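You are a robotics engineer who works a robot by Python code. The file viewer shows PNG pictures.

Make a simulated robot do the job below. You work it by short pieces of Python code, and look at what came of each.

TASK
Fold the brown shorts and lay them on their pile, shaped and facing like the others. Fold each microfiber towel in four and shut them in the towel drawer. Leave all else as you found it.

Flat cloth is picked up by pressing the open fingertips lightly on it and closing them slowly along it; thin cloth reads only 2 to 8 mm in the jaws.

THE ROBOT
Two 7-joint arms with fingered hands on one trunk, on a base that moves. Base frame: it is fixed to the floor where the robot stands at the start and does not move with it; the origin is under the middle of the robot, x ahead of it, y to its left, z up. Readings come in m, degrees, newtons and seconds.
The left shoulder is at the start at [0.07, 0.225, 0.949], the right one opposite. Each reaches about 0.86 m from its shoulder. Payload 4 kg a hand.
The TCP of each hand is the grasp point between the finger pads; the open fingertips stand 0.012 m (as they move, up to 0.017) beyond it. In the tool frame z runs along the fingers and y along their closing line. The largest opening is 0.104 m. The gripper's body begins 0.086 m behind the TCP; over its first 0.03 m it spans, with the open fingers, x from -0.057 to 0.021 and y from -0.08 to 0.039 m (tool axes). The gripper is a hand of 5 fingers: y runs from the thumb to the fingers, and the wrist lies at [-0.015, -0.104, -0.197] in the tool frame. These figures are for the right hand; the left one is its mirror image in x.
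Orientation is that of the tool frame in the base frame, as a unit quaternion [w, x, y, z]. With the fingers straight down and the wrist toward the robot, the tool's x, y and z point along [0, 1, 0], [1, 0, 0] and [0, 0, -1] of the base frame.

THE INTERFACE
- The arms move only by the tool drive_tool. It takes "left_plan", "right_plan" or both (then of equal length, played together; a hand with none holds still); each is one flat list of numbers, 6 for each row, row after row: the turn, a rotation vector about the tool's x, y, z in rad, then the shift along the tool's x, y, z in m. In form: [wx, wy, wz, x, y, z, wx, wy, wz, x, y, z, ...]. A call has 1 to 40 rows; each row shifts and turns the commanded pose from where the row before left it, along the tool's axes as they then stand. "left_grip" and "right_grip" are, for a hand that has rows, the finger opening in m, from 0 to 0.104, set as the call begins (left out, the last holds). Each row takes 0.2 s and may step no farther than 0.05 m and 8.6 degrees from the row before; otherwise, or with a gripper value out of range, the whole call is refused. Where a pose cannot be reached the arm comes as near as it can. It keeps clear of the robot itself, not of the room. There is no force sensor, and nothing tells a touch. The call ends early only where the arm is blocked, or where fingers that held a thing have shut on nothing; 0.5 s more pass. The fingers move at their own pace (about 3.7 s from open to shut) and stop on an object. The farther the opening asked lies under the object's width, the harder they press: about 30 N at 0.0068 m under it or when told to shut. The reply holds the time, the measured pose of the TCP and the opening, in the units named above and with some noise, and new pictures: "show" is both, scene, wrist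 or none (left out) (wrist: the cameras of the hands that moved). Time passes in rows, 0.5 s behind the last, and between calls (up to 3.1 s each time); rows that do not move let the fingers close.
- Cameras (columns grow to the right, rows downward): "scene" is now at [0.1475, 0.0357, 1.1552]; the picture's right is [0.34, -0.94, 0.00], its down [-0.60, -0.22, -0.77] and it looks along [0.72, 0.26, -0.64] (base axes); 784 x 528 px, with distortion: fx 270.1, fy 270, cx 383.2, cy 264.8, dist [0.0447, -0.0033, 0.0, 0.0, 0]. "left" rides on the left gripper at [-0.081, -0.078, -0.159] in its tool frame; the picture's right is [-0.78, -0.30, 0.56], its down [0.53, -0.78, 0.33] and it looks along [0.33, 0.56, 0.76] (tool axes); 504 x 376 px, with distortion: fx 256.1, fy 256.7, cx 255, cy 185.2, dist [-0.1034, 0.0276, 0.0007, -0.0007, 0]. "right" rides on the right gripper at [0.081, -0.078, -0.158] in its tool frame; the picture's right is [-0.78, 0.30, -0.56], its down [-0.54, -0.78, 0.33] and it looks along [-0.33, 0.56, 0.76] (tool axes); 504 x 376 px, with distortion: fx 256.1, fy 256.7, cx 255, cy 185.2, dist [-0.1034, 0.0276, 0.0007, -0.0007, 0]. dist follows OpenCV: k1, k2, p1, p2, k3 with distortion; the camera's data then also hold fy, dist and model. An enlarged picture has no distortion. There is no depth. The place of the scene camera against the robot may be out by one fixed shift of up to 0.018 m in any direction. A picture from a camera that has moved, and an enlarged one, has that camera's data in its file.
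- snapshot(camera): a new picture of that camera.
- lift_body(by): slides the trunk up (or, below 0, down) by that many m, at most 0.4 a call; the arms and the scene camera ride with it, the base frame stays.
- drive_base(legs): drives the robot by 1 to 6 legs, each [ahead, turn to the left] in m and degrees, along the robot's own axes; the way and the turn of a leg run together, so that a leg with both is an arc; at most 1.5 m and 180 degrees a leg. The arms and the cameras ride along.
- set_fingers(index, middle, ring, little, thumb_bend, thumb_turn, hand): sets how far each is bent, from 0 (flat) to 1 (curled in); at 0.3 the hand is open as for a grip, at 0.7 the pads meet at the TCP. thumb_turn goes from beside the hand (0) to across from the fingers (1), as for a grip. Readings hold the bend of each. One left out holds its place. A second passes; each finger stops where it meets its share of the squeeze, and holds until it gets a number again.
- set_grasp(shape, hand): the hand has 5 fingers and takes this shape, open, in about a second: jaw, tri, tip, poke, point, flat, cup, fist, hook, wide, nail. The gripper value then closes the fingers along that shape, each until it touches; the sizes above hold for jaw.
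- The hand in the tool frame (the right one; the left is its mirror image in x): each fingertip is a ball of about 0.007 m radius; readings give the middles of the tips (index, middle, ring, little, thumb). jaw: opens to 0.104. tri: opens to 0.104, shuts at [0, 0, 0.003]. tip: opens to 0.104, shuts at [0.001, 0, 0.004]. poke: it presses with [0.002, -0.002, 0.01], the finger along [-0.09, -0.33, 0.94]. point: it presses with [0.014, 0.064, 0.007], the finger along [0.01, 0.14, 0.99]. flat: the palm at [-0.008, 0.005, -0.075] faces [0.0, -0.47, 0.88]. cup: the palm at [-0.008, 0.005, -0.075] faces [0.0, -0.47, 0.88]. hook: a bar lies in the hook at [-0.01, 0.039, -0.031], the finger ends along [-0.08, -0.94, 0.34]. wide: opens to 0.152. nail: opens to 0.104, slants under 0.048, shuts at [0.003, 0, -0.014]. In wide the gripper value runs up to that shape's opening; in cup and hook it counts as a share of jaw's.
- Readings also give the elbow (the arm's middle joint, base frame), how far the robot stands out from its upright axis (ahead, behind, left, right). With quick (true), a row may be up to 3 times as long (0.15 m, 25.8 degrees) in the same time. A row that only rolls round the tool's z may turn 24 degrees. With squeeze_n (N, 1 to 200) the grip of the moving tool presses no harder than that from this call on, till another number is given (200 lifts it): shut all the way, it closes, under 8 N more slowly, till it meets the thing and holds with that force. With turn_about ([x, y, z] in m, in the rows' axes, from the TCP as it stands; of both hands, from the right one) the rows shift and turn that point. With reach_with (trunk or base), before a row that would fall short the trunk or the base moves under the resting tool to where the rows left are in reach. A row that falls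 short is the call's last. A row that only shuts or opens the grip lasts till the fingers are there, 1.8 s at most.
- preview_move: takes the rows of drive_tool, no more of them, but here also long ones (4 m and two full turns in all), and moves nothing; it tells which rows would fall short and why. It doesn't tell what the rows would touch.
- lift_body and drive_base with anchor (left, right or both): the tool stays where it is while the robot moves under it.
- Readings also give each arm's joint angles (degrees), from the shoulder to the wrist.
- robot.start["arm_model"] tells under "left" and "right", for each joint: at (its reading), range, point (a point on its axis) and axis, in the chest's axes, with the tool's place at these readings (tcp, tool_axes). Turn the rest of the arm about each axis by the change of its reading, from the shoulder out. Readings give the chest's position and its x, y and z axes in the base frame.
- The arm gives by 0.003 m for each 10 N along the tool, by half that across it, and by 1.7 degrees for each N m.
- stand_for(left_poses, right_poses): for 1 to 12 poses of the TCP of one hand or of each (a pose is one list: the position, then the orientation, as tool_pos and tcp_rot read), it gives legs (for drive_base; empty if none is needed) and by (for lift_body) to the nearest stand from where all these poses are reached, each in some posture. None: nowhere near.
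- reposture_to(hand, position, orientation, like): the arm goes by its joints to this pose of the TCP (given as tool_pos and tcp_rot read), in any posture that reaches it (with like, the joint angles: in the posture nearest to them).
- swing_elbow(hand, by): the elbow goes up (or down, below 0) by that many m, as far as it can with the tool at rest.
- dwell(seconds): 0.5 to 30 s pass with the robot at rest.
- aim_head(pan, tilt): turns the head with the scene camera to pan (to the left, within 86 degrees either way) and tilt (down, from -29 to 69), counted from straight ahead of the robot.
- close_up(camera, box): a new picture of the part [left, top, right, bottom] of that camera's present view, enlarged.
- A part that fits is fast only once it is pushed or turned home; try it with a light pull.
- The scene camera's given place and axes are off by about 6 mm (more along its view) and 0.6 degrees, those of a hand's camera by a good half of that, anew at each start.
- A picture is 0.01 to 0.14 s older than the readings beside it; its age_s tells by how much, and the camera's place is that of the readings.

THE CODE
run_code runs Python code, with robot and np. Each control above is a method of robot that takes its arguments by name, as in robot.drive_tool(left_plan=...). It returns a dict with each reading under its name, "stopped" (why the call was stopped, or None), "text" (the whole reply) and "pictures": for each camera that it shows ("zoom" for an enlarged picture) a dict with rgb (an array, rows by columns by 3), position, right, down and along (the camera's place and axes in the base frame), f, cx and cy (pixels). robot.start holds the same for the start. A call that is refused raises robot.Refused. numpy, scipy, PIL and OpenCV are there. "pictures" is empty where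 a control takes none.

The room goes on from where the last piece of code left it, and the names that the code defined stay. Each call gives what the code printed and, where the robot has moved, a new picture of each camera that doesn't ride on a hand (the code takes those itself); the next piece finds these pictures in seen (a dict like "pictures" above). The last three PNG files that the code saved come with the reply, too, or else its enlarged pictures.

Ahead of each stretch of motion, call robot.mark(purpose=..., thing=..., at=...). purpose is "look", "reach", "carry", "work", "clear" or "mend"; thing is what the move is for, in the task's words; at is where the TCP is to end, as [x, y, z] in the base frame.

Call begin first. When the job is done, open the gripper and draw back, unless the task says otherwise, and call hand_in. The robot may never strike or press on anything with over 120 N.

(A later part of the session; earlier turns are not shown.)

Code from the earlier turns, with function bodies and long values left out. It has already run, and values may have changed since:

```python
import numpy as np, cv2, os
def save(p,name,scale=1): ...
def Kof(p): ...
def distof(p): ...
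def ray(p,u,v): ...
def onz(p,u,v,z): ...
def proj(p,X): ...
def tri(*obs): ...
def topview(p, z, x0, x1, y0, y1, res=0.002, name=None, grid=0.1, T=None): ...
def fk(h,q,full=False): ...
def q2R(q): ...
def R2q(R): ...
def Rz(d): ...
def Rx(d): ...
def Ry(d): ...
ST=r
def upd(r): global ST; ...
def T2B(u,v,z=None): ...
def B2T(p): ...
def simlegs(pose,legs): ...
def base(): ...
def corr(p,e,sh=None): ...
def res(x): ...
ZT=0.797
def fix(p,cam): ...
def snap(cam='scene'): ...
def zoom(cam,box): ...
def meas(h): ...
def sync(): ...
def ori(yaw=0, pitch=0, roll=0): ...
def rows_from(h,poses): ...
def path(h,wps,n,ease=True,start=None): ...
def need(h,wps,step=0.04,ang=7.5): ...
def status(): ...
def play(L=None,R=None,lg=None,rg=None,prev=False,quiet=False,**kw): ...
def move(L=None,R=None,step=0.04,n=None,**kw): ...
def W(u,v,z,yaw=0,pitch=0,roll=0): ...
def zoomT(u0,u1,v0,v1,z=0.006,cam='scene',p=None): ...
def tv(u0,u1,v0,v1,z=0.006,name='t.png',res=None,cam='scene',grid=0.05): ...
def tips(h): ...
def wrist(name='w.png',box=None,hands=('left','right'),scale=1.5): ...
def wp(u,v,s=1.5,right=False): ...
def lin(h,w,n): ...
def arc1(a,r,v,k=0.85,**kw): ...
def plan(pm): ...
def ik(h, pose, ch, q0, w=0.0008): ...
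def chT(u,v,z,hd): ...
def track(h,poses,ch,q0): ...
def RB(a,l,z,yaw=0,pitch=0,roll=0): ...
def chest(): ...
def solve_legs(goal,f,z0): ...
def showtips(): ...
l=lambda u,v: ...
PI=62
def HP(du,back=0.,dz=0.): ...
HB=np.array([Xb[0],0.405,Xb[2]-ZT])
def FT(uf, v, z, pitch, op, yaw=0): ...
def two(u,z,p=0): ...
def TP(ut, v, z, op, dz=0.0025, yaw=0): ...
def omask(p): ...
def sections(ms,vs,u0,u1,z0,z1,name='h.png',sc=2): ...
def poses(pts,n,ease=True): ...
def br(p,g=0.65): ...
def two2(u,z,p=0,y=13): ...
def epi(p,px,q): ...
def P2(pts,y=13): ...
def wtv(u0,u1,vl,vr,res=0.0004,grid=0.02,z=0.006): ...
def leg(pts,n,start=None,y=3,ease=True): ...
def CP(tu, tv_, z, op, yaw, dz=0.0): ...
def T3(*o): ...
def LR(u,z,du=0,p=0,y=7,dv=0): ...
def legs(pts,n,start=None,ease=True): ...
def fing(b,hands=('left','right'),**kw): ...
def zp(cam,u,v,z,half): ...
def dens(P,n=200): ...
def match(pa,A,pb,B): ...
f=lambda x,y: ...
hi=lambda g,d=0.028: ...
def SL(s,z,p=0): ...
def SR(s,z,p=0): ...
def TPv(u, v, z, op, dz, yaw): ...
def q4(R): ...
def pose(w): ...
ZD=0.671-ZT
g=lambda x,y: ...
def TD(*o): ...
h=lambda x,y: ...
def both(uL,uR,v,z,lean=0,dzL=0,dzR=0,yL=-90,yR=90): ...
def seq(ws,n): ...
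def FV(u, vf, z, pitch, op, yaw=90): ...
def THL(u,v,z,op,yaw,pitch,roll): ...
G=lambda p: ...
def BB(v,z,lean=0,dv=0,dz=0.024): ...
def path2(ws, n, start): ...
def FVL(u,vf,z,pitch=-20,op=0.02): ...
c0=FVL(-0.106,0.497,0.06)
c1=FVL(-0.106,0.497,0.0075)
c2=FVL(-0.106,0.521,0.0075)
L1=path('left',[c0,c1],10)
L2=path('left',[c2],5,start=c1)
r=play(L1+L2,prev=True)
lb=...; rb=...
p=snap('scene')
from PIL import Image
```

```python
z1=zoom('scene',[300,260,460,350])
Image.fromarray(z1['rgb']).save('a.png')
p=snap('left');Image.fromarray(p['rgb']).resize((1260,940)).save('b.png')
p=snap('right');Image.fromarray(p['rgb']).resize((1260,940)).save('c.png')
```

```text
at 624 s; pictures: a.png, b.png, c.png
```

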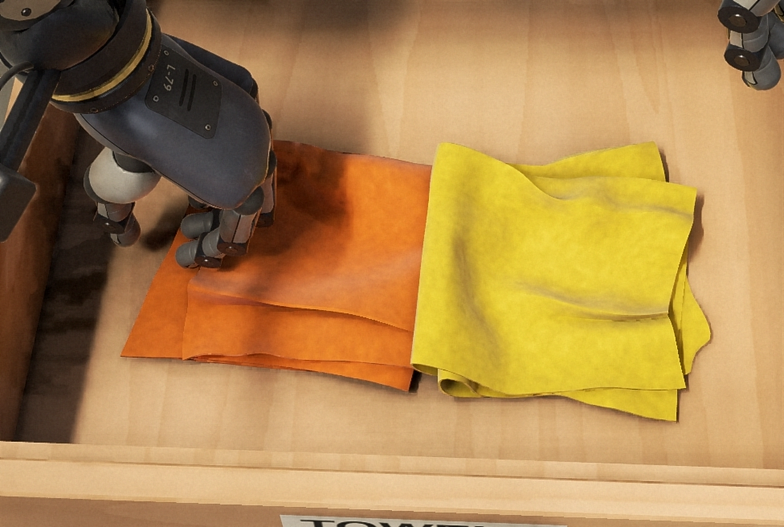

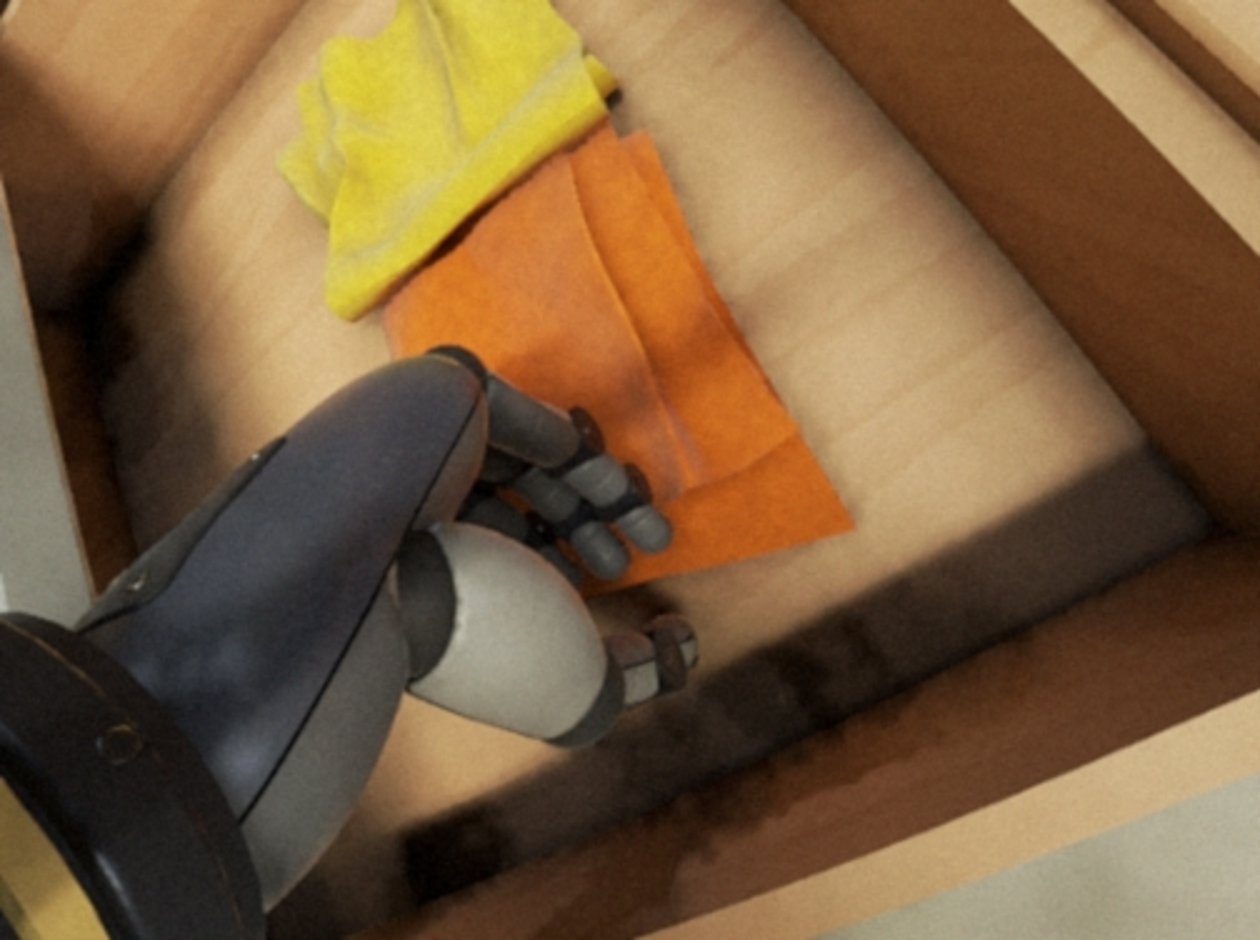

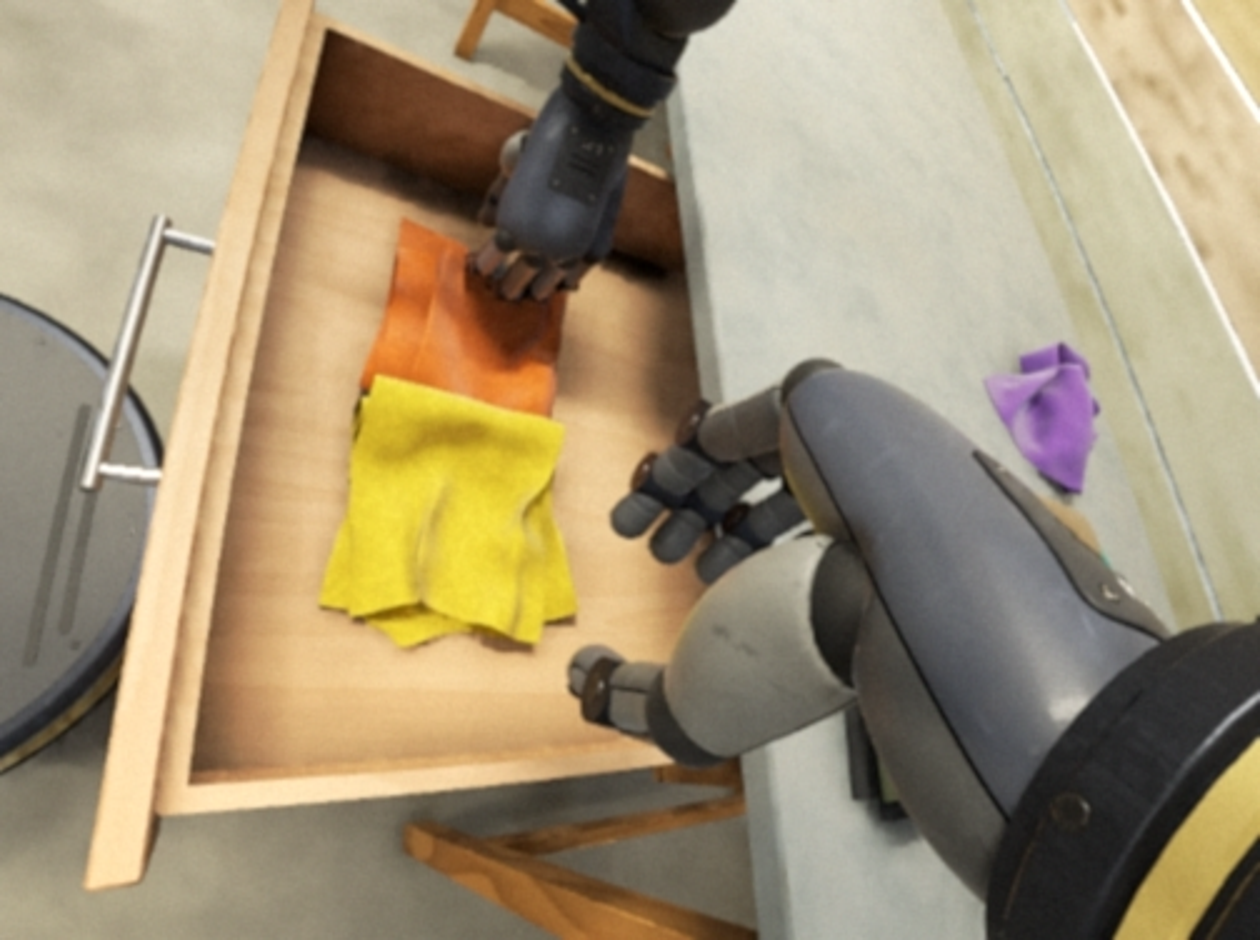

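```python
z1=zoom('scene',[318,295,393,345])
Image.fromarray(z1['rgb']).save('a.png')
z2=zoom('left',[200,30,400,250])
Image.fromarray(z2['rgb']).save('b.png')
z3=zoom('right',[130,70,250,180])
Image.fromarray(z3['rgb']).save('c.png')
print(z1['rgb'].shape,z2['rgb'].shape,z3['rgb'].shape)
```

```text
(527, 784, 3) (376, 504, 3) (376, 504, 3)
at 624 s; pictures: a.png, b.png, c.png
```

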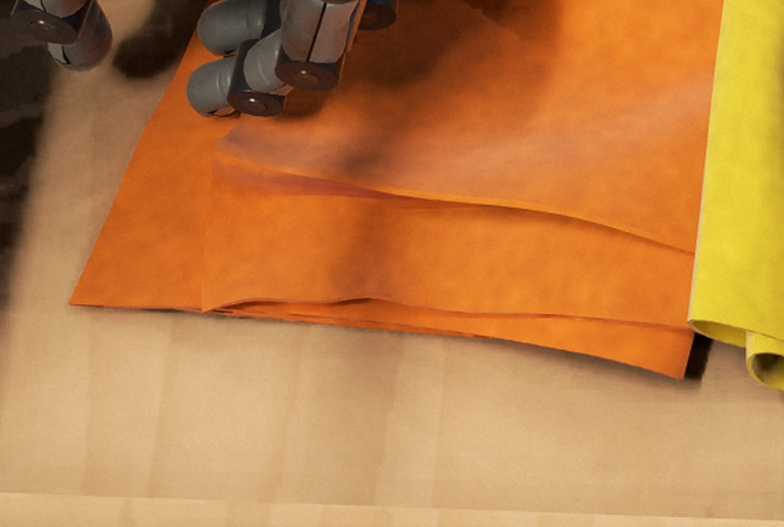

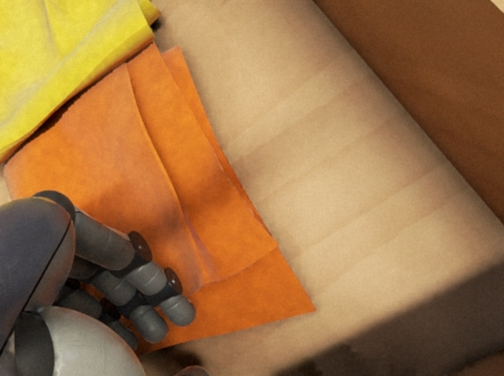

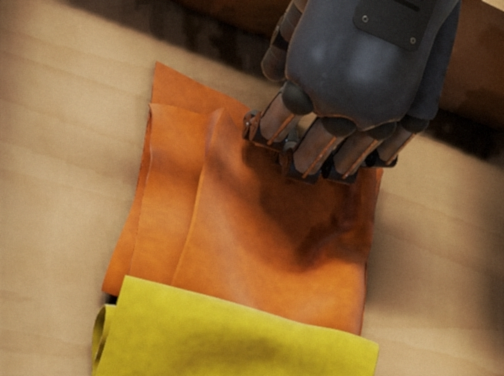

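```python
c3=FVL(-0.106,0.522,0.06)
c4=W(-0.115,0.55,ZD+0.16,-85,-12)
c5=W(-0.19,0.64,ZD+0.27,-60,0)
move(L=[c3,c4,c5],n=14,prev=True)
for yaw,pit,v in [(0,55,0.23),(15,55,0.23),(25,55,0.23),(25,45,0.23),(35,50,0.23),(15,45,0.25)]:
    a1=W(-0.30,0.225,0.06,(65+yaw)/2,pit/2)
    a2=W(-0.335,v,-0.03,yaw+5,pit-5)
    a3=W(-0.32,v,0.71-ZT,yaw,pit)
    a4=W(0.0,v,0.71-ZT,yaw,pit)
    P=path('right',[a1,a2,a3],20)+path('right',[a4],16,start=a3)
    print(yaw,pit,v);play(None,P,prev=True)
print(HB,PI)
print(ST.keys())
```

```text
every row is in reach
left fingertips at the last pose, as now bent (base frame): [[0.387, 0.545, 0.937], [0.4, 0.555, 0.937], [0.414, 0.565, 0.941], [0.427, 0.573, 0.953], [0.37, 0.576, 0.938]]
0 55 0.23
right hand would fall short: row 5, 6, 7, 8, 9, 10, 11, 12, 13, 14, 15, 16 (row 5: joint 4 at its end (1 is at the shoulder); short by 0.017 m and 3.0 degrees; another posture of the arm reaches the last pose; with reach_with the robot looks for a place from which the rows are in reach)
right fingertips at the last pose, as now bent (base frame): [[0.643, 0.191, 0.728], [0.645, 0.174, 0.727], [0.644, 0.157, 0.73], [0.638, 0.141, 0.739], [0.614, 0.181, 0.688]]
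15 55 0.23
right hand would fall short: row 5, 6, 7, 8, 9, 10, 11, 12, 13, 14, 15 (row 5: joint 4 at its end (1 is at the shoulder); short by 0.012 m and 2.0 degrees; another posture of the arm reaches the last pose; with reach_with the robot looks for a place from which the rows are in reach)
right fingertips at the last pose, as now bent (base frame): [[0.64, 0.195, 0.728], [0.646, 0.179, 0.727], [0.651, 0.163, 0.73], [0.648, 0.145, 0.739], [0.615, 0.178, 0.688]]
25 55 0.23
right hand would fall short: row 5, 6, 7, 8, 9, 10, 11, 12, 13, 14 (row 5: joint 4 at its end (1 is at the shoulder); short by 0.01 m and 1.0 degrees; another posture of the arm reaches the last pose; with reach_with the robot looks for a place from which the rows are in reach)
right fingertips at the last pose, as now bent (base frame): [[0.637, 0.197, 0.728], [0.646, 0.182, 0.728], [0.653, 0.167, 0.731], [0.654, 0.149, 0.739], [0.616, 0.176, 0.688]]
25 45 0.23
right hand would fall short: row 5, 6, 7, 8, 9, 10, 11, 12, 13, 14 (row 5: joint 4 at its end (1 is at the shoulder); short by 0.009 m and 1.0 degrees; another posture of the arm reaches the last pose; with reach_with the robot looks for a place from which the rows are in reach)
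right fingertips at the last pose, as now bent (base frame): [[0.64, 0.199, 0.725], [0.649, 0.184, 0.724], [0.656, 0.169, 0.728], [0.659, 0.153, 0.738], [0.613, 0.174, 0.69]]
35 50 0.23
right hand would fall short: row 5, 6, 7, 8, 9, 10, 11, 12, 33, 34, 35, 36 (row 5: joint 4 at its end (1 is at the shoulder); short by 0.004 m and 1.0 degrees; another posture of the arm reaches the last pose; with reach_with the robot looks for a place from which the rows are in reach)
right fingertips at the last pose, as now bent (base frame): [[0.636, 0.2, 0.727], [0.647, 0.187, 0.726], [0.657, 0.173, 0.729], [0.661, 0.157, 0.739], [0.616, 0.173, 0.689]]
15 45 0.25
right hand would fall short: row 5, 6, 7, 8, 9, 10, 11, 12, 13, 14, 15 (row 5: joint 4 at its end (1 is at the shoulder); short by 0.011 m and 2.0 degrees; another posture of the arm reaches the last pose; with reach_with the robot looks for a place from which the rows are in reach)
right fingertips at the last pose, as now bent (base frame): [[0.639, 0.216, 0.725], [0.646, 0.2, 0.724], [0.65, 0.184, 0.728], [0.65, 0.167, 0.737], [0.609, 0.196, 0.69]]
[-0.0144  0.405  -0.1026] 62
dict_keys(['stopped', 'text', 'clock', 'left_tool_pos', 'left_tcp_rot', 'left_opening', 'left_shape', 'left_bend', 'left_fingertips', 'left_joint angles', 'left_elbow', 'right_tool_pos', 'right_tcp_rot', 'right_opening', 'right_shape', 'right_bend', 'right_fingertips', 'right_joint angles', 'right_elbow', "left joints allow a turn about the tool's z of", 'trunk travel left (down, up)', 'robot x, y, heading', 'stands out', 'chest position', 'chest axes', 'head pan, tilt', 'pictures'])
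at 624 s; pictures: scene
```

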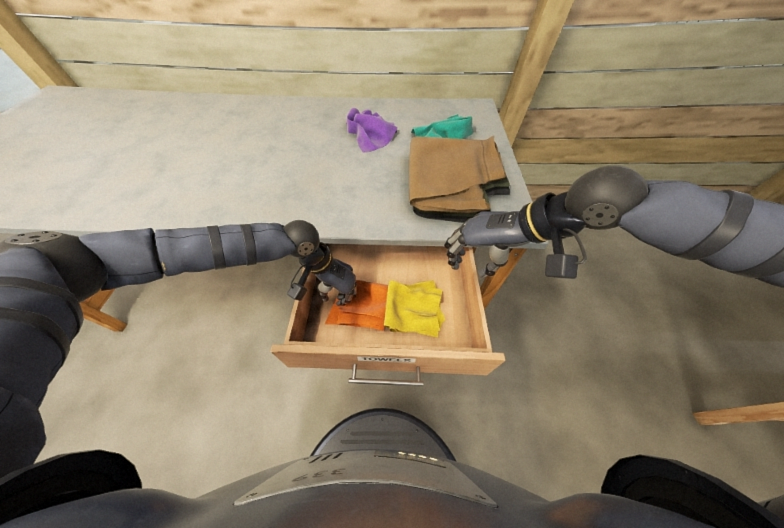

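```python
robot.mark(purpose='clear',thing='orange microfiber towel',at=[float(x) for x in c5[0]])
r=move(L=[c3,c4,c5],n=14,lg=0.04)
z1=zoom('scene',[270,235,510,395])
Image.fromarray(z1['rgb']).save('a.png')
Z=tv(-0.26,0.02,0.18,0.62,z=ZD+0.008)
print(ST['stands out'],ST['chest position'])
```

```text
left T [-0.1897  0.6404  0.9415] err [0.0003 0.0004 0.0005] ang 0.3 open 0.0387 bend [0.55, 0.55, 0.55, 0.55, 0.55, 1.0] q [79.9, 84.9, -80.5, 133.0, 99.7, -54.3, -17.8] elb [-0.459   0.9475  1.138 ]
right T [-0.1309  0.2407  0.8961] err [-0.0009  0.0007  0.0001] ang 0.3 open 0.036 bend [0.57, 0.57, 0.57, 0.57, 0.57, 1.0] q [73.2, 67.5, -81.1, 127.0, 84.0, -51.7, -5.0] elb [-0.3262 -0.1224  1.105 ]
t 627.7 stopped None base [-0.5563  0.3913  1.1433] hdg 2.2
[0.49, 0.27, 0.62, 0.59] [0.053, 0.2626, 1.1433]
at 628 s; pictures: scene, a.png, t.png
```

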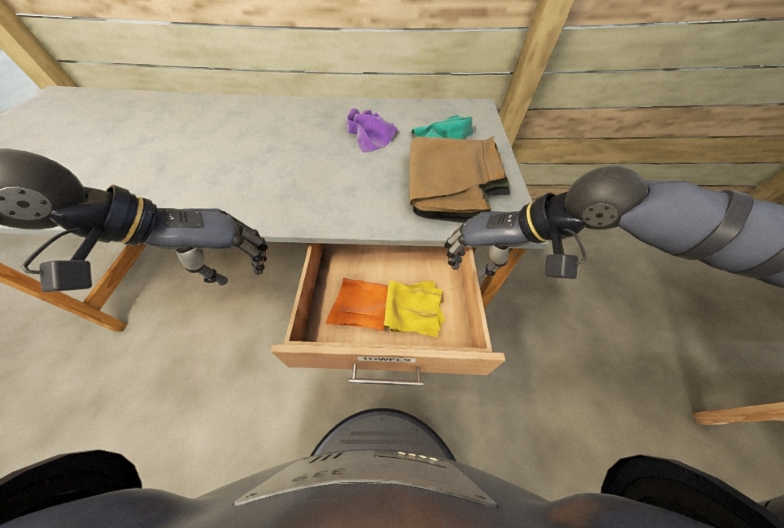

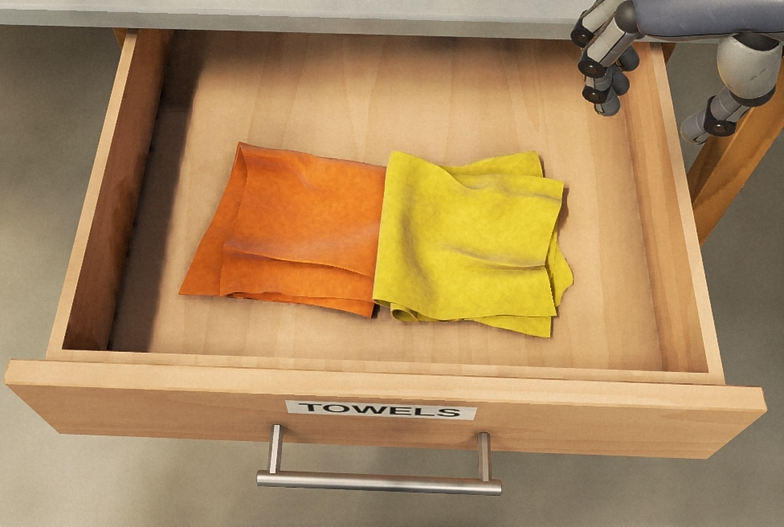

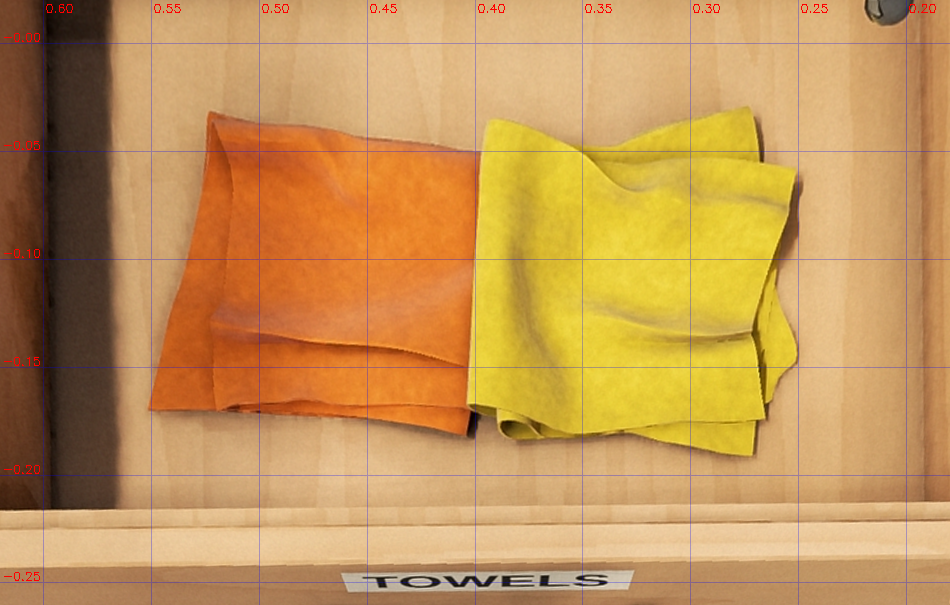

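```python
S=zoom('scene',[340,330,520,400]);Image.fromarray(S['rgb']).save('a.png')
Rr=zoom('right',[0,160,200,375]);Image.fromarray(Rr['rgb']).save('b.png')
Ll=snap('left');Image.fromarray(Ll['rgb']).resize((1008,752)).save('c.png')
```

```text
at 628 s; pictures: a.png, b.png, c.png
```

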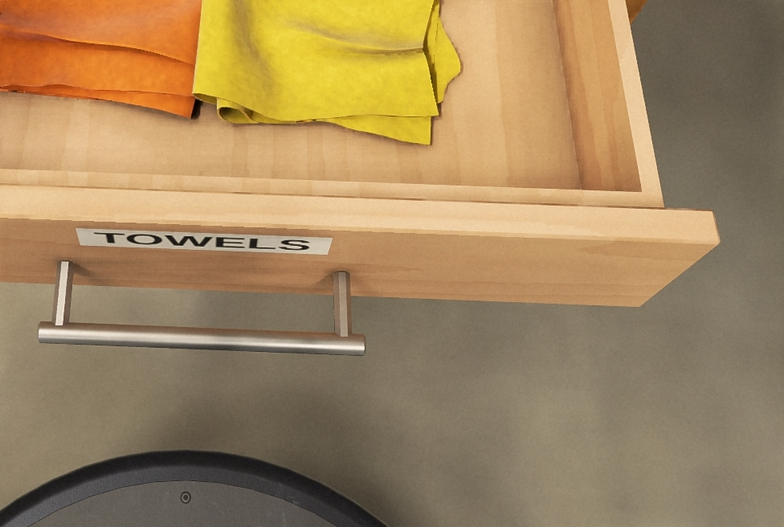

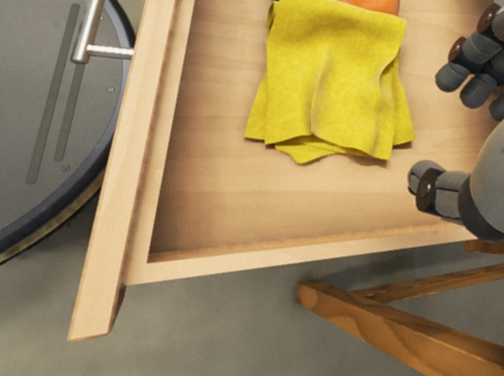

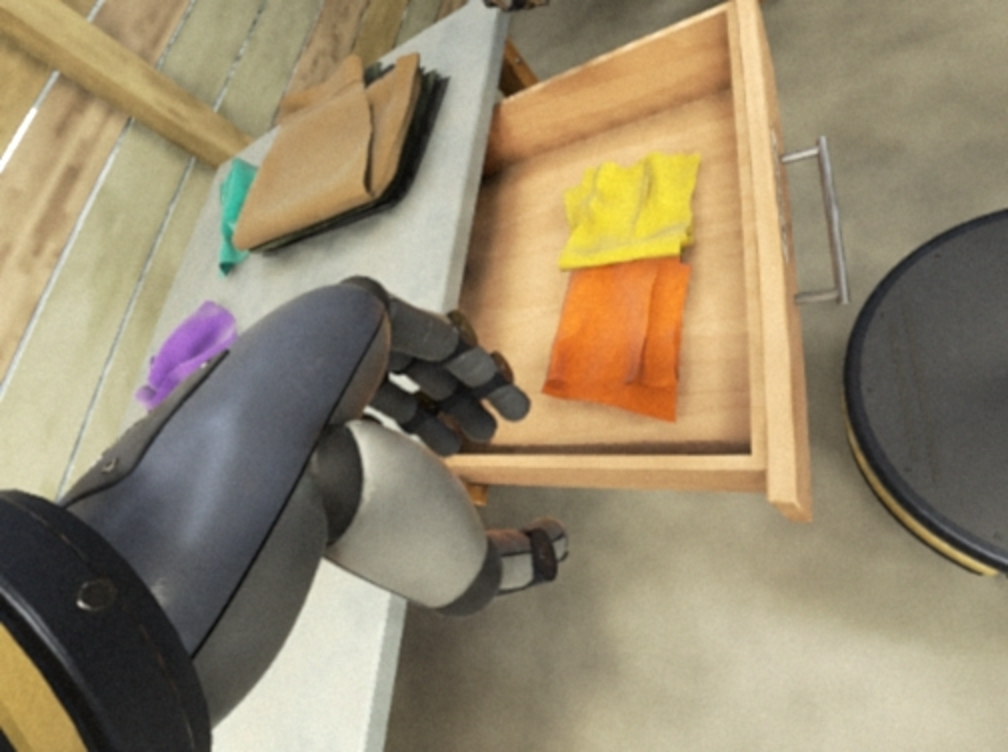

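```python
print('front top right',T3((S,719,242),(Rr,67,340)))
print('back top right',T3((S,713,211),(Rr,107,335)))
print('bar right end',T3((S,365,345),(Rr,78,61)),T3((S,365,345),(Ll,822/2,138/2)))
print('bar left end',T3((S,40,332),(Ll,845/2,303/2)))
print('post root',T3((S,341,274),(Ll,783/2,159/2)),T3((S,66,263),(Ll,797/2,299/2)))
def onz(p,x,y,z):
    o,d=ray(p,x,y);return B2T(o+d*(z-o[2])/d[2]).round(4)
def onu(p,x,y,u):
    o,d=ray(p,x,y);a=B2T(o);b=B2T(o+d)-a;return (a+b*(u-a[0])/b[0]).round(4)
print(onz(S,719,242,0.767),onu(S,640,307,-0.268))
for yaw,pit,v in [(0,55,0.23),(10,58,0.23),(20,55,0.23)]:
  for vv in (0.10,0.14):
    a1=W(-0.22,vv+0.03,0.05,48,18)
    a2=W(-0.31,vv,-0.04,yaw+12,pit-12)
    a3=W(-0.315,v-0.01,0.705-ZT,yaw,pit)
    a4=W(-0.28,v,0.705-ZT,yaw,pit)
    a5=W(0.0,v,0.705-ZT,yaw,pit)
    P=path('right',[a1,a2,a3,a4],20)+path('right',[a5],16,start=a4)
    print(yaw,pit,v,vv);play(None,P,prev=True)
```

```text
front top right (array([-0.2626,  0.1567, -0.0356]), array([0.0012, 0.0012]))
back top right (array([-0.2477,  0.1555, -0.0379]), array([0.0013, 0.0013]))
bar right end (array([-0.2995,  0.3123, -0.105 ]), array([0.0003, 0.0003])) (array([-0.301 ,  0.3135, -0.0976]), array([0.0002, 0.0002]))
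bar left end (array([-0.3026,  0.4723, -0.0995]), array([0.0007, 0.0007]))
post root (array([-0.2681,  0.3242, -0.0993]), array([0.0005, 0.0005])) (array([-0.2692,  0.4633, -0.1006]), array([0.001, 0.001]))
[-0.2637  0.1601  0.767 ] [-0.268   0.1649  0.6633]
0 55 0.23 0.1
right hand would fall short: row 14, 19, 20, 25, 26, 27, 28, 29, 30, 31, 32, 33, 34, 35, 36 (row 14: the arm would meet the robot's body; short by 0.008 m and 1.0 degrees; another posture of the arm reaches the last pose; with reach_with the robot looks for a place from which the rows are in reach)
right fingertips at the last pose, as now bent (base frame): [[0.643, 0.191, 0.723], [0.644, 0.174, 0.722], [0.644, 0.157, 0.725], [0.638, 0.141, 0.734], [0.614, 0.181, 0.683]]
0 55 0.23 0.14
every row is in reach
right fingertips at the last pose, as now bent (base frame): [[0.642, 0.191, 0.723], [0.644, 0.174, 0.722], [0.644, 0.157, 0.725], [0.638, 0.141, 0.734], [0.614, 0.181, 0.683]]
10 58 0.23 0.1
right hand would fall short: row 17 (row 17: the arm would meet the robot's body; short by 0.019 m and 3.0 degrees; another posture of the arm reaches the last pose; with reach_with the robot looks for a place from which the rows are in reach)
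right fingertips at the last pose, as now bent (base frame): [[0.64, 0.194, 0.724], [0.645, 0.177, 0.723], [0.647, 0.16, 0.726], [0.643, 0.143, 0.734], [0.616, 0.18, 0.682]]
10 58 0.23 0.14
right hand would fall short: row 16 (row 16: the arm would meet the robot's body; short by 0.009 m and 1.0 degrees; another posture of the arm reaches the last pose; with reach_with the robot looks for a place from which the rows are in reach)
right fingertips at the last pose, as now bent (base frame): [[0.64, 0.193, 0.724], [0.645, 0.177, 0.723], [0.647, 0.16, 0.726], [0.643, 0.143, 0.734], [0.616, 0.179, 0.682]]
20 55 0.23 0.1
every row is in reach
right fingertips at the last pose, as now bent (base frame): [[0.639, 0.196, 0.723], [0.646, 0.181, 0.722], [0.652, 0.164, 0.725], [0.651, 0.147, 0.734], [0.615, 0.177, 0.682]]
20 55 0.23 0.14
every row is in reach
right fingertips at the last pose, as now bent (base frame): [[0.638, 0.196, 0.723], [0.646, 0.181, 0.722], [0.651, 0.165, 0.725], [0.651, 0.147, 0.733], [0.615, 0.177, 0.682]]
at 628 s; pictures: scene
```

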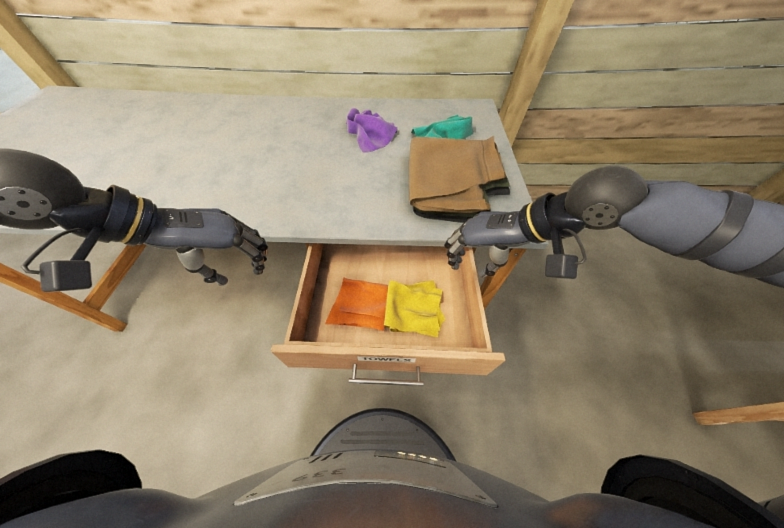

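```python
def clear_panel(P):
    pts=np.array([[0.006,0.025,0.004],[-0.011,0.025,0.004],[-0.028,0.025,0],[-0.043,0.027,-0.012],[0,-0.025,0.003],[-0.046,0.045,-0.04],[0.01,0.045,-0.03],[-0.058,0.03,-0.09],[0,-0.06,-0.05]])
    lo=np.array([-0.268,0.155,0.655]);hi_=np.array([0.02,0.63,0.768]);m=[]
    for p,R in P:
        X=np.array([B2T(p+R@q) for q in pts]);d=np.linalg.norm(np.maximum(0,np.maximum(lo-X,X-hi_)),axis=1)-0.008;m.append(d.min())
    return np.round(m,3)
for yaw,pit,v in [(15,55,0.235),(20,55,0.235)]:
    a1=W(-0.235,0.16,0.045,48,18)
    a2=W(-0.315,0.14,-0.025,yaw+14,pit-14)
    a3=W(-0.322,v-0.025,0.708-ZT,yaw+2,pit-2)
    a4=W(-0.30,v,0.703-ZT,yaw,pit)
    a5=W(-0.001,v,0.703-ZT,yaw,pit)
    P1=path('right',[a1,a2,a3,a4],20);P2=path('right',[a5],22,start=a4)
    print(yaw,pit,v,clear_panel(P1));play(None,P1+path('right',[a5],20,start=a4),prev=True)
```

```text
15 55 0.235 [0.112 0.107 0.101 0.093 0.085 0.074 0.063 0.051 0.04  0.038 0.034 0.027
 0.024 0.022 0.021 0.023 0.023 0.02  0.012 0.003]
every row is in reach
right fingertips at the last pose, as now bent (base frame): [[0.638, 0.2, 0.722], [0.645, 0.184, 0.721], [0.649, 0.167, 0.724], [0.647, 0.15, 0.732], [0.614, 0.183, 0.681]]
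20 55 0.235 [0.113 0.108 0.102 0.095 0.087 0.076 0.065 0.053 0.041 0.037 0.033 0.025
 0.022 0.021 0.02  0.021 0.022 0.018 0.01  0.001]
every row is in reach
right fingertips at the last pose, as now bent (base frame): [[0.637, 0.201, 0.721], [0.644, 0.186, 0.72], [0.65, 0.17, 0.723], [0.649, 0.152, 0.732], [0.613, 0.182, 0.681]]
at 628 s; pictures: scene
```

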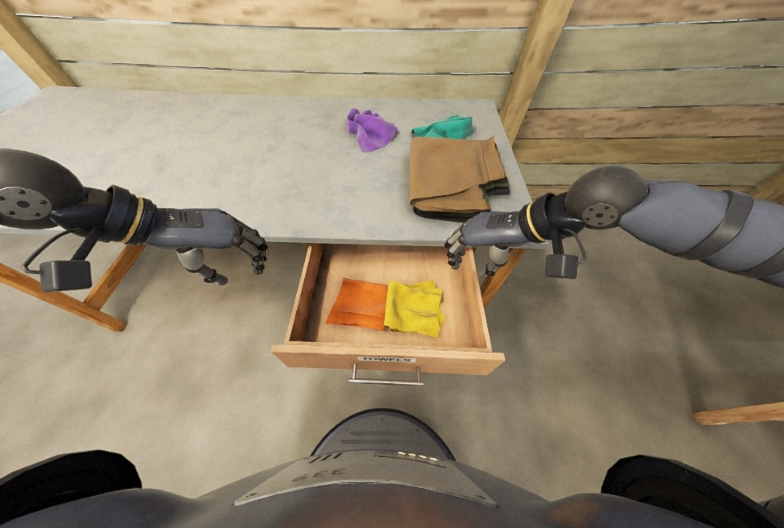

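```python
yaw,pit,v=15,55,0.235
a2=W(-0.315,0.14,-0.025,yaw+14,pit-14)
a3=W(-0.322,v-0.025,0.708-ZT,yaw+2,pit-2)
a4=W(-0.30,v,0.703-ZT,yaw,pit)
a5=W(-0.001,v,0.703-ZT,yaw,pit)
P1=path('right',[a1,a2,a3,a4],20)
robot.mark(purpose='reach',thing='towel drawer',at=[float(x) for x in a4[0]])
r=play(None,P1,rg=0.014)
showtips()
S=zoom('scene',[340,300,580,460]);Image.fromarray(S['rgb']).save('a.png')
p=snap('right');Image.fromarray(p['rgb']).resize((1008,752)).save('b.png')
play(None,path('right',[a5],22),prev=True)
```

```text
left T [-0.1896  0.6408  0.9412] err [0.0004 0.0008 0.0002] ang 0.2 open 0.0387 bend [0.55, 0.55, 0.55, 0.55, 0.55, 1.0] q [79.9, 84.9, -80.5, 132.9, 99.8, -54.4, -17.9] elb [-0.459   0.9475  1.138 ]
right T [-0.3004  0.236   0.7035] err [-0.0004  0.001   0.0005] ang 0.4 open 0.0127 bend [0.65, 0.65, 0.65, 0.64, 0.65, 1.0] q [13.0, 49.6, -112.8, 107.2, 85.8, 95.0, -56.5] elb [-0.4246 -0.0688  0.919 ]
t 632.5 stopped None base [-0.556   0.3912  1.1431] hdg 2.2
left [[-0.1819  0.6139  0.1334]
 [-0.1668  0.6229  0.1329]
 [-0.1513  0.63    0.1366]
 [-0.2029  0.6656  0.1349]] [[-0.0067, 0.0271, 0.0039], [0.0109, 0.0269, 0.0043], [0.0278, 0.0284, 0.0006], [0.0432, 0.0295, -0.0114], [0.0008, -0.0281, 0.0023]]
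right [[-0.2914  0.2441 -0.0911]
 [-0.2863  0.2285 -0.091 ]
 [-0.2851  0.2107 -0.0886]
 [-0.306   0.234  -0.1146]] [[0.0056, 0.0139, 0.0034], [-0.0108, 0.0145, 0.004], [-0.0283, 0.0145, -0.0002], [-0.0435, 0.017, -0.0125], [-0.0005, -0.015, 0.0033]]
every row is in reach
right fingertips at the last pose, as now bent (base frame): [[0.632, 0.197, 0.712], [0.639, 0.182, 0.712], [0.643, 0.165, 0.716], [0.641, 0.148, 0.724], [0.619, 0.185, 0.689]]
at 633 s; pictures: scene, a.png, b.png
```

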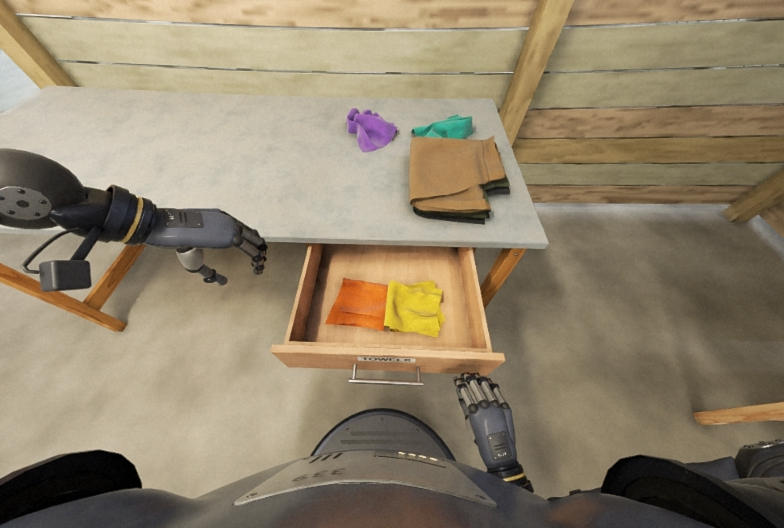

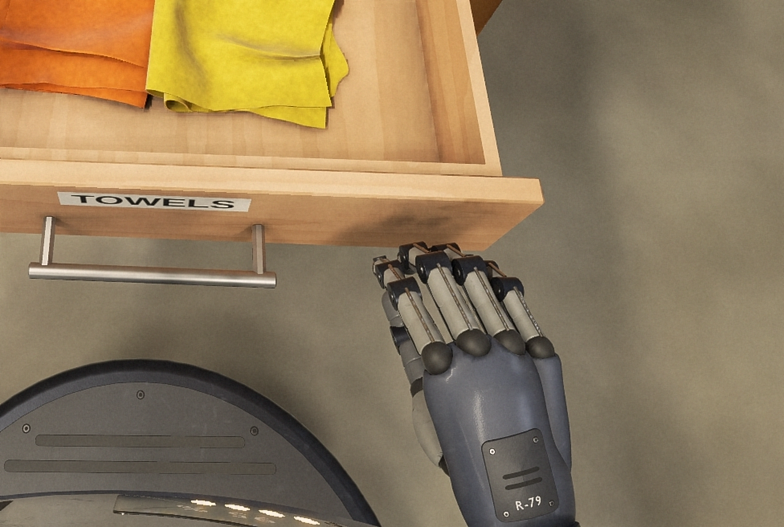

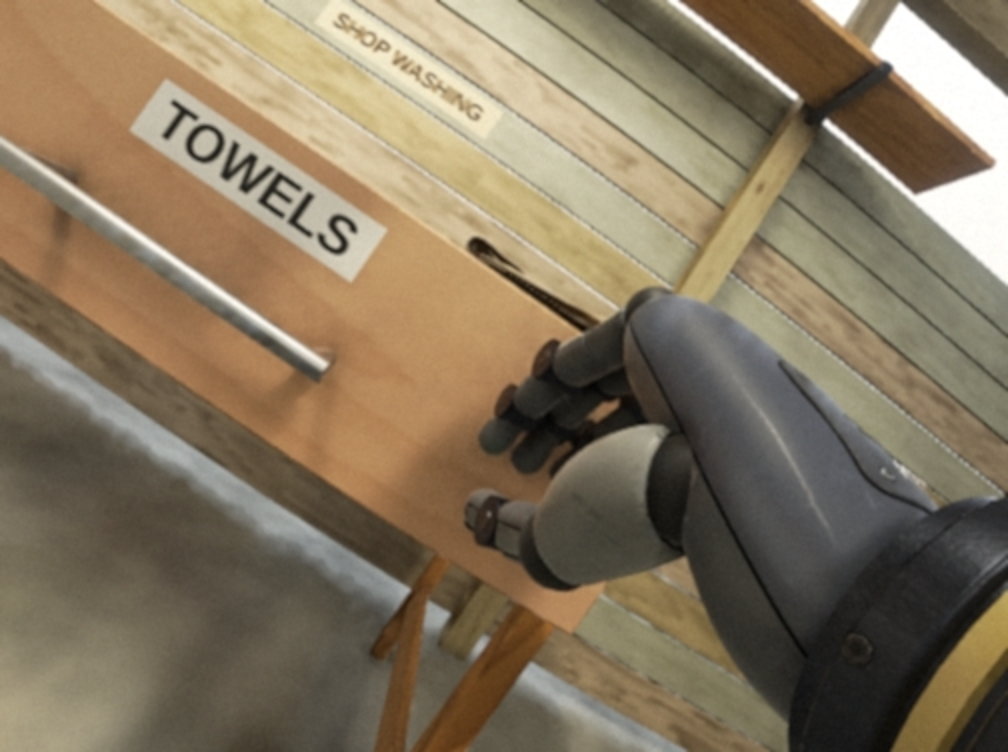

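```python
a5=W(-0.003,v,0.703-ZT,yaw,pit)
robot.mark(purpose='work',thing='towel drawer',at=[float(x) for x in a5[0]])
r=play(None,path('right',[a5],22))
showtips()
S=zoom('scene',[290,200,530,330]);Image.fromarray(S['rgb']).save('a.png')
p=snap('right');Image.fromarray(p['rgb']).resize((1008,752)).save('b.png')
p=snap('left');Image.fromarray(p['rgb']).resize((1008,752)).save('c.png')
```

```text
left T [-0.19    0.6408  0.9414] err [0.     0.0008 0.0004] ang 0.2 open 0.0387 bend [0.55, 0.55, 0.55, 0.55, 0.55, 1.0] q [79.9, 84.9, -80.5, 132.9, 99.8, -54.4, -17.9] elb [-0.459   0.9475  1.138 ]
right T [-0.0035  0.2353  0.7038] err [-0.0005  0.0003  0.0008] ang 0.1 open 0.0127 bend [0.65, 0.64, 0.64, 0.64, 0.65, 1.0] q [38.7, 43.7, -99.0, 87.8, 106.3, 63.8, -41.9] elb [-0.3141 -0.0383  0.944 ]
t 637.5 stopped None base [-0.5566  0.3911  1.1432] hdg 2.2
left [[-0.1823  0.6139  0.1336]
 [-0.1672  0.6228  0.1331]
 [-0.1518  0.6299  0.1368]
 [-0.2033  0.6655  0.1351]] [[-0.0067, 0.0271, 0.0039], [0.0109, 0.0269, 0.0043], [0.0278, 0.0284, 0.0006], [0.0432, 0.0295, -0.0114], [0.0008, -0.0281, 0.0023]]
right [[ 0.0054  0.2435 -0.0908]
 [ 0.0105  0.2279 -0.0906]
 [ 0.0133  0.2113 -0.0887]
 [-0.0091  0.2333 -0.1144]] [[0.0056, 0.0139, 0.0034], [-0.0108, 0.0145, 0.004], [-0.0275, 0.0152, 0.0016], [-0.0435, 0.017, -0.0125], [-0.0005, -0.015, 0.0033]]
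at 637 s; pictures: scene, a.png, b.png, c.png
```

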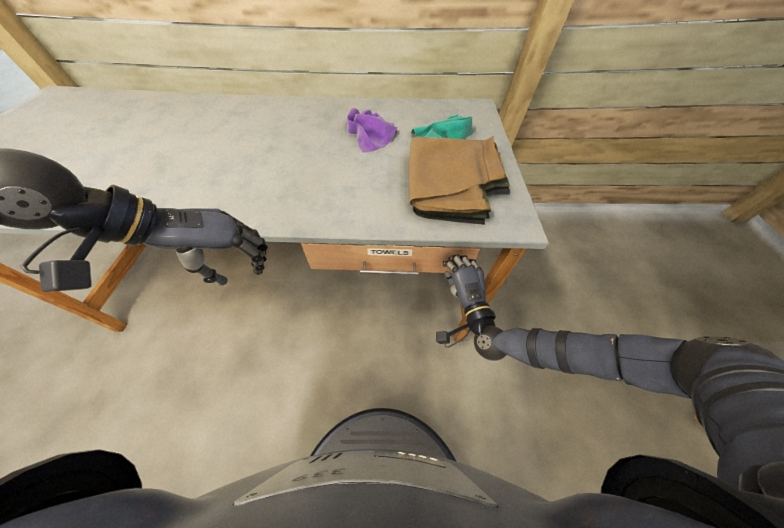

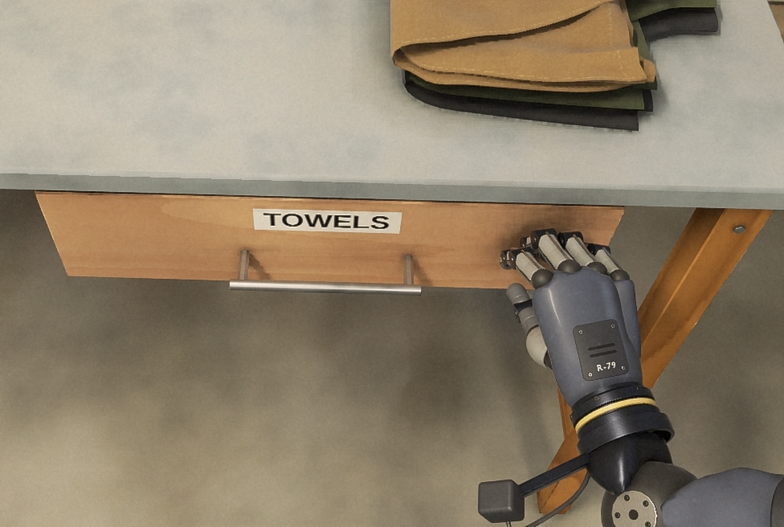

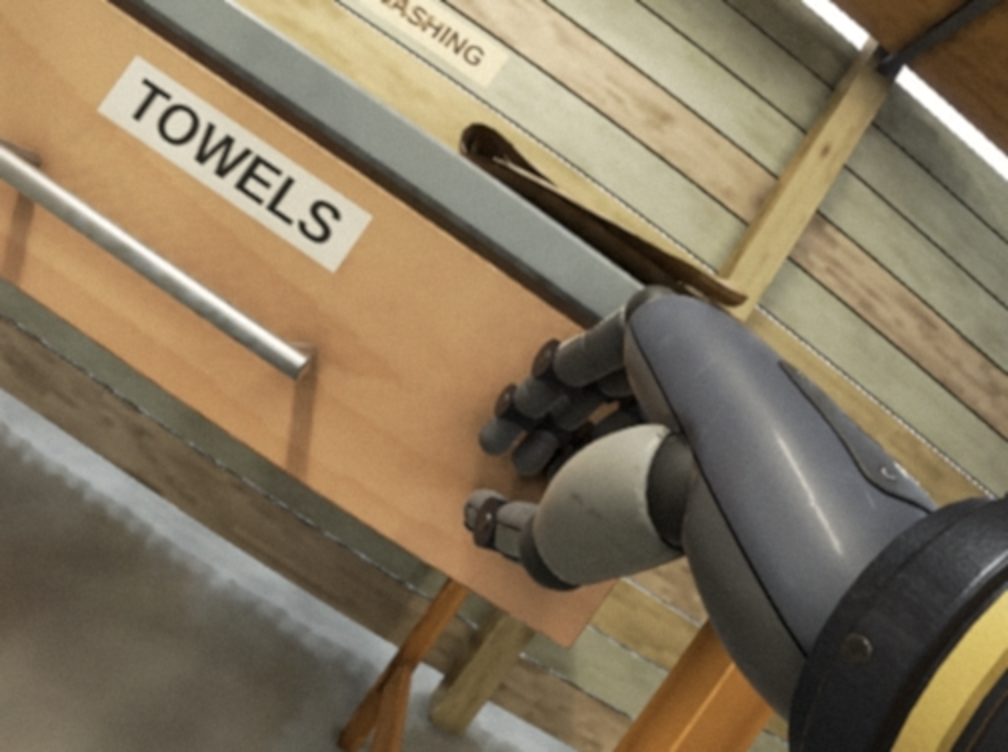

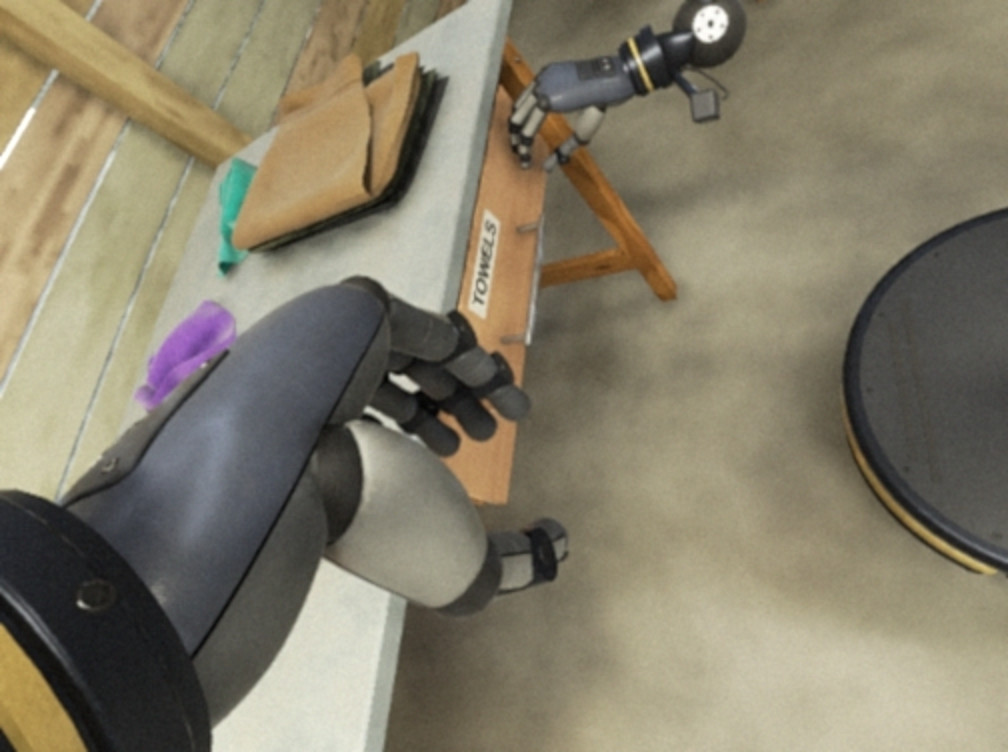

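```python
Rr=snap('right');Ll=snap('left')
print('bar right end',T3((S,421,290),(Rr,304/2,369/2)))
print('label lower right',T3((S,399,233),(Rr,335/2,271/2)),'upper right',T3((S,402,212),(Rr,372/2,215/2)))
print('label lower left',T3((S,256,230),(Rr,98/2,108/2)),'upper left',T3((S,253,208),(Rr,136/2,56/2)))
print('by left cam',T3((S,402,212),(Ll,486/2,209/2)),T3((S,256,230),(Ll,484/2,318/2)))
print('bar at z .695',onz(S,421,290,0.6945),onz(S,230,286,0.6945))
print('table edge',onz(S,300,179,ZT),onz(S,700,190,ZT))
```

```text
bar right end (array([-0.0189,  0.3145, -0.1007]), array([0.0016, 0.0016]))
label lower right (array([ 0.0151,  0.3348, -0.068 ]), array([0.0018, 0.0018])) upper right (array([ 0.0154,  0.335 , -0.0408]), array([0.0013, 0.0013]))
label lower left (array([ 0.0135,  0.4533, -0.0676]), array([0.0019, 0.0019])) upper left (array([ 0.0154,  0.4545, -0.041 ]), array([0.0018, 0.0018]))
by left cam (array([ 0.0168,  0.3361, -0.043 ]), array([0.0002, 0.0002])) (array([ 0.0147,  0.4549, -0.0688]), array([0.0017, 0.0017]))
bar at z .695 [-0.0185  0.3158  0.6945] [-0.0216  0.4755  0.6945]
table edge [0.0111 0.4174 0.797 ] [0.0133 0.1157 0.797 ]
at 637 s; pictures: none, as the robot has not moved
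```

```python
a6=W(0.003,v,0.703-ZT,yaw,pit)
robot.mark(purpose='work',thing='towel drawer',at=[float(x) for x in a6[0]])
r=play(None,path('right',[a6],3))
showtips()
S2=zoom('scene',[290,200,530,330]);Image.fromarray(S2['rgb']).save('a.png')
p=snap('right');Image.fromarray(p['rgb']).resize((1008,752)).save('b.png')
import cv2
def shift(A,B,box):
    x0,y0,x1,y1=box
    a=cv2.cvtColor(A['rgb'],cv2.COLOR_RGB2GRAY).astype(np.float32)[y0:y1,x0:x1];b=cv2.cvtColor(B['rgb'],cv2.COLOR_RGB2GRAY).astype(np.float32)[y0:y1,x0:x1]
    w=np.eye(2,3,dtype=np.float32);_,w=cv2.findTransformECC(a,b,w,cv2.MOTION_TRANSLATION);return w[:,2]
print('label',shift(S,S2,(240,200,420,245)),'pile',shift(S,S2,(380,40,660,140)))
print(proj(S,T2B(0.015,0.4,0.745)),proj(S,T2B(0.021,0.4,0.745)))
```

```text
left T [-0.1898  0.6407  0.9413] err [0.0002 0.0007 0.0003] ang 0.2 open 0.0387 bend [0.55, 0.55, 0.55, 0.55, 0.55, 1.0] q [79.9, 84.9, -80.5, 132.9, 99.8, -54.4, -17.9] elb [-0.459   0.9475  1.138 ]
right T [0.0022 0.235  0.7037] err [-0.0008 -0.      0.0007] ang 0.2 open 0.0136 bend [0.65, 0.66, 0.65, 0.64, 0.65, 1.0] q [39.0, 43.4, -98.7, 87.0, 106.5, 63.1, -41.5] elb [-0.312  -0.0376  0.944 ]
t 638.5 stopped None base [-0.5564  0.3911  1.1432] hdg 2.2
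left [[-0.1821  0.6139  0.1335]
 [-0.167   0.6228  0.133 ]
 [-0.1516  0.6299  0.1367]
 [-0.2031  0.6655  0.135 ]] [[-0.0067, 0.0271, 0.0039], [0.0109, 0.0269, 0.0043], [0.0278, 0.0284, 0.0006], [0.0432, 0.0295, -0.0114], [0.0008, -0.0281, 0.0023]]
right [[ 0.0112  0.2432 -0.0909]
 [ 0.0153  0.2265 -0.0913]
 [ 0.0177  0.2113 -0.0883]
 [-0.0034  0.233  -0.1145]] [[0.0056, 0.0139, 0.0034], [-0.0116, 0.0134, 0.0033], [-0.0269, 0.015, 0.0003], [-0.0435, 0.017, -0.0125], [-0.0005, -0.015, 0.0033]]
label [ 0.1539 -4.7454] pile [ 0.0173 -0.037 ]
[[322.2703 217.6523]] [[322.542  211.8465]]
at 638 s; pictures: scene, a.png, b.png
```

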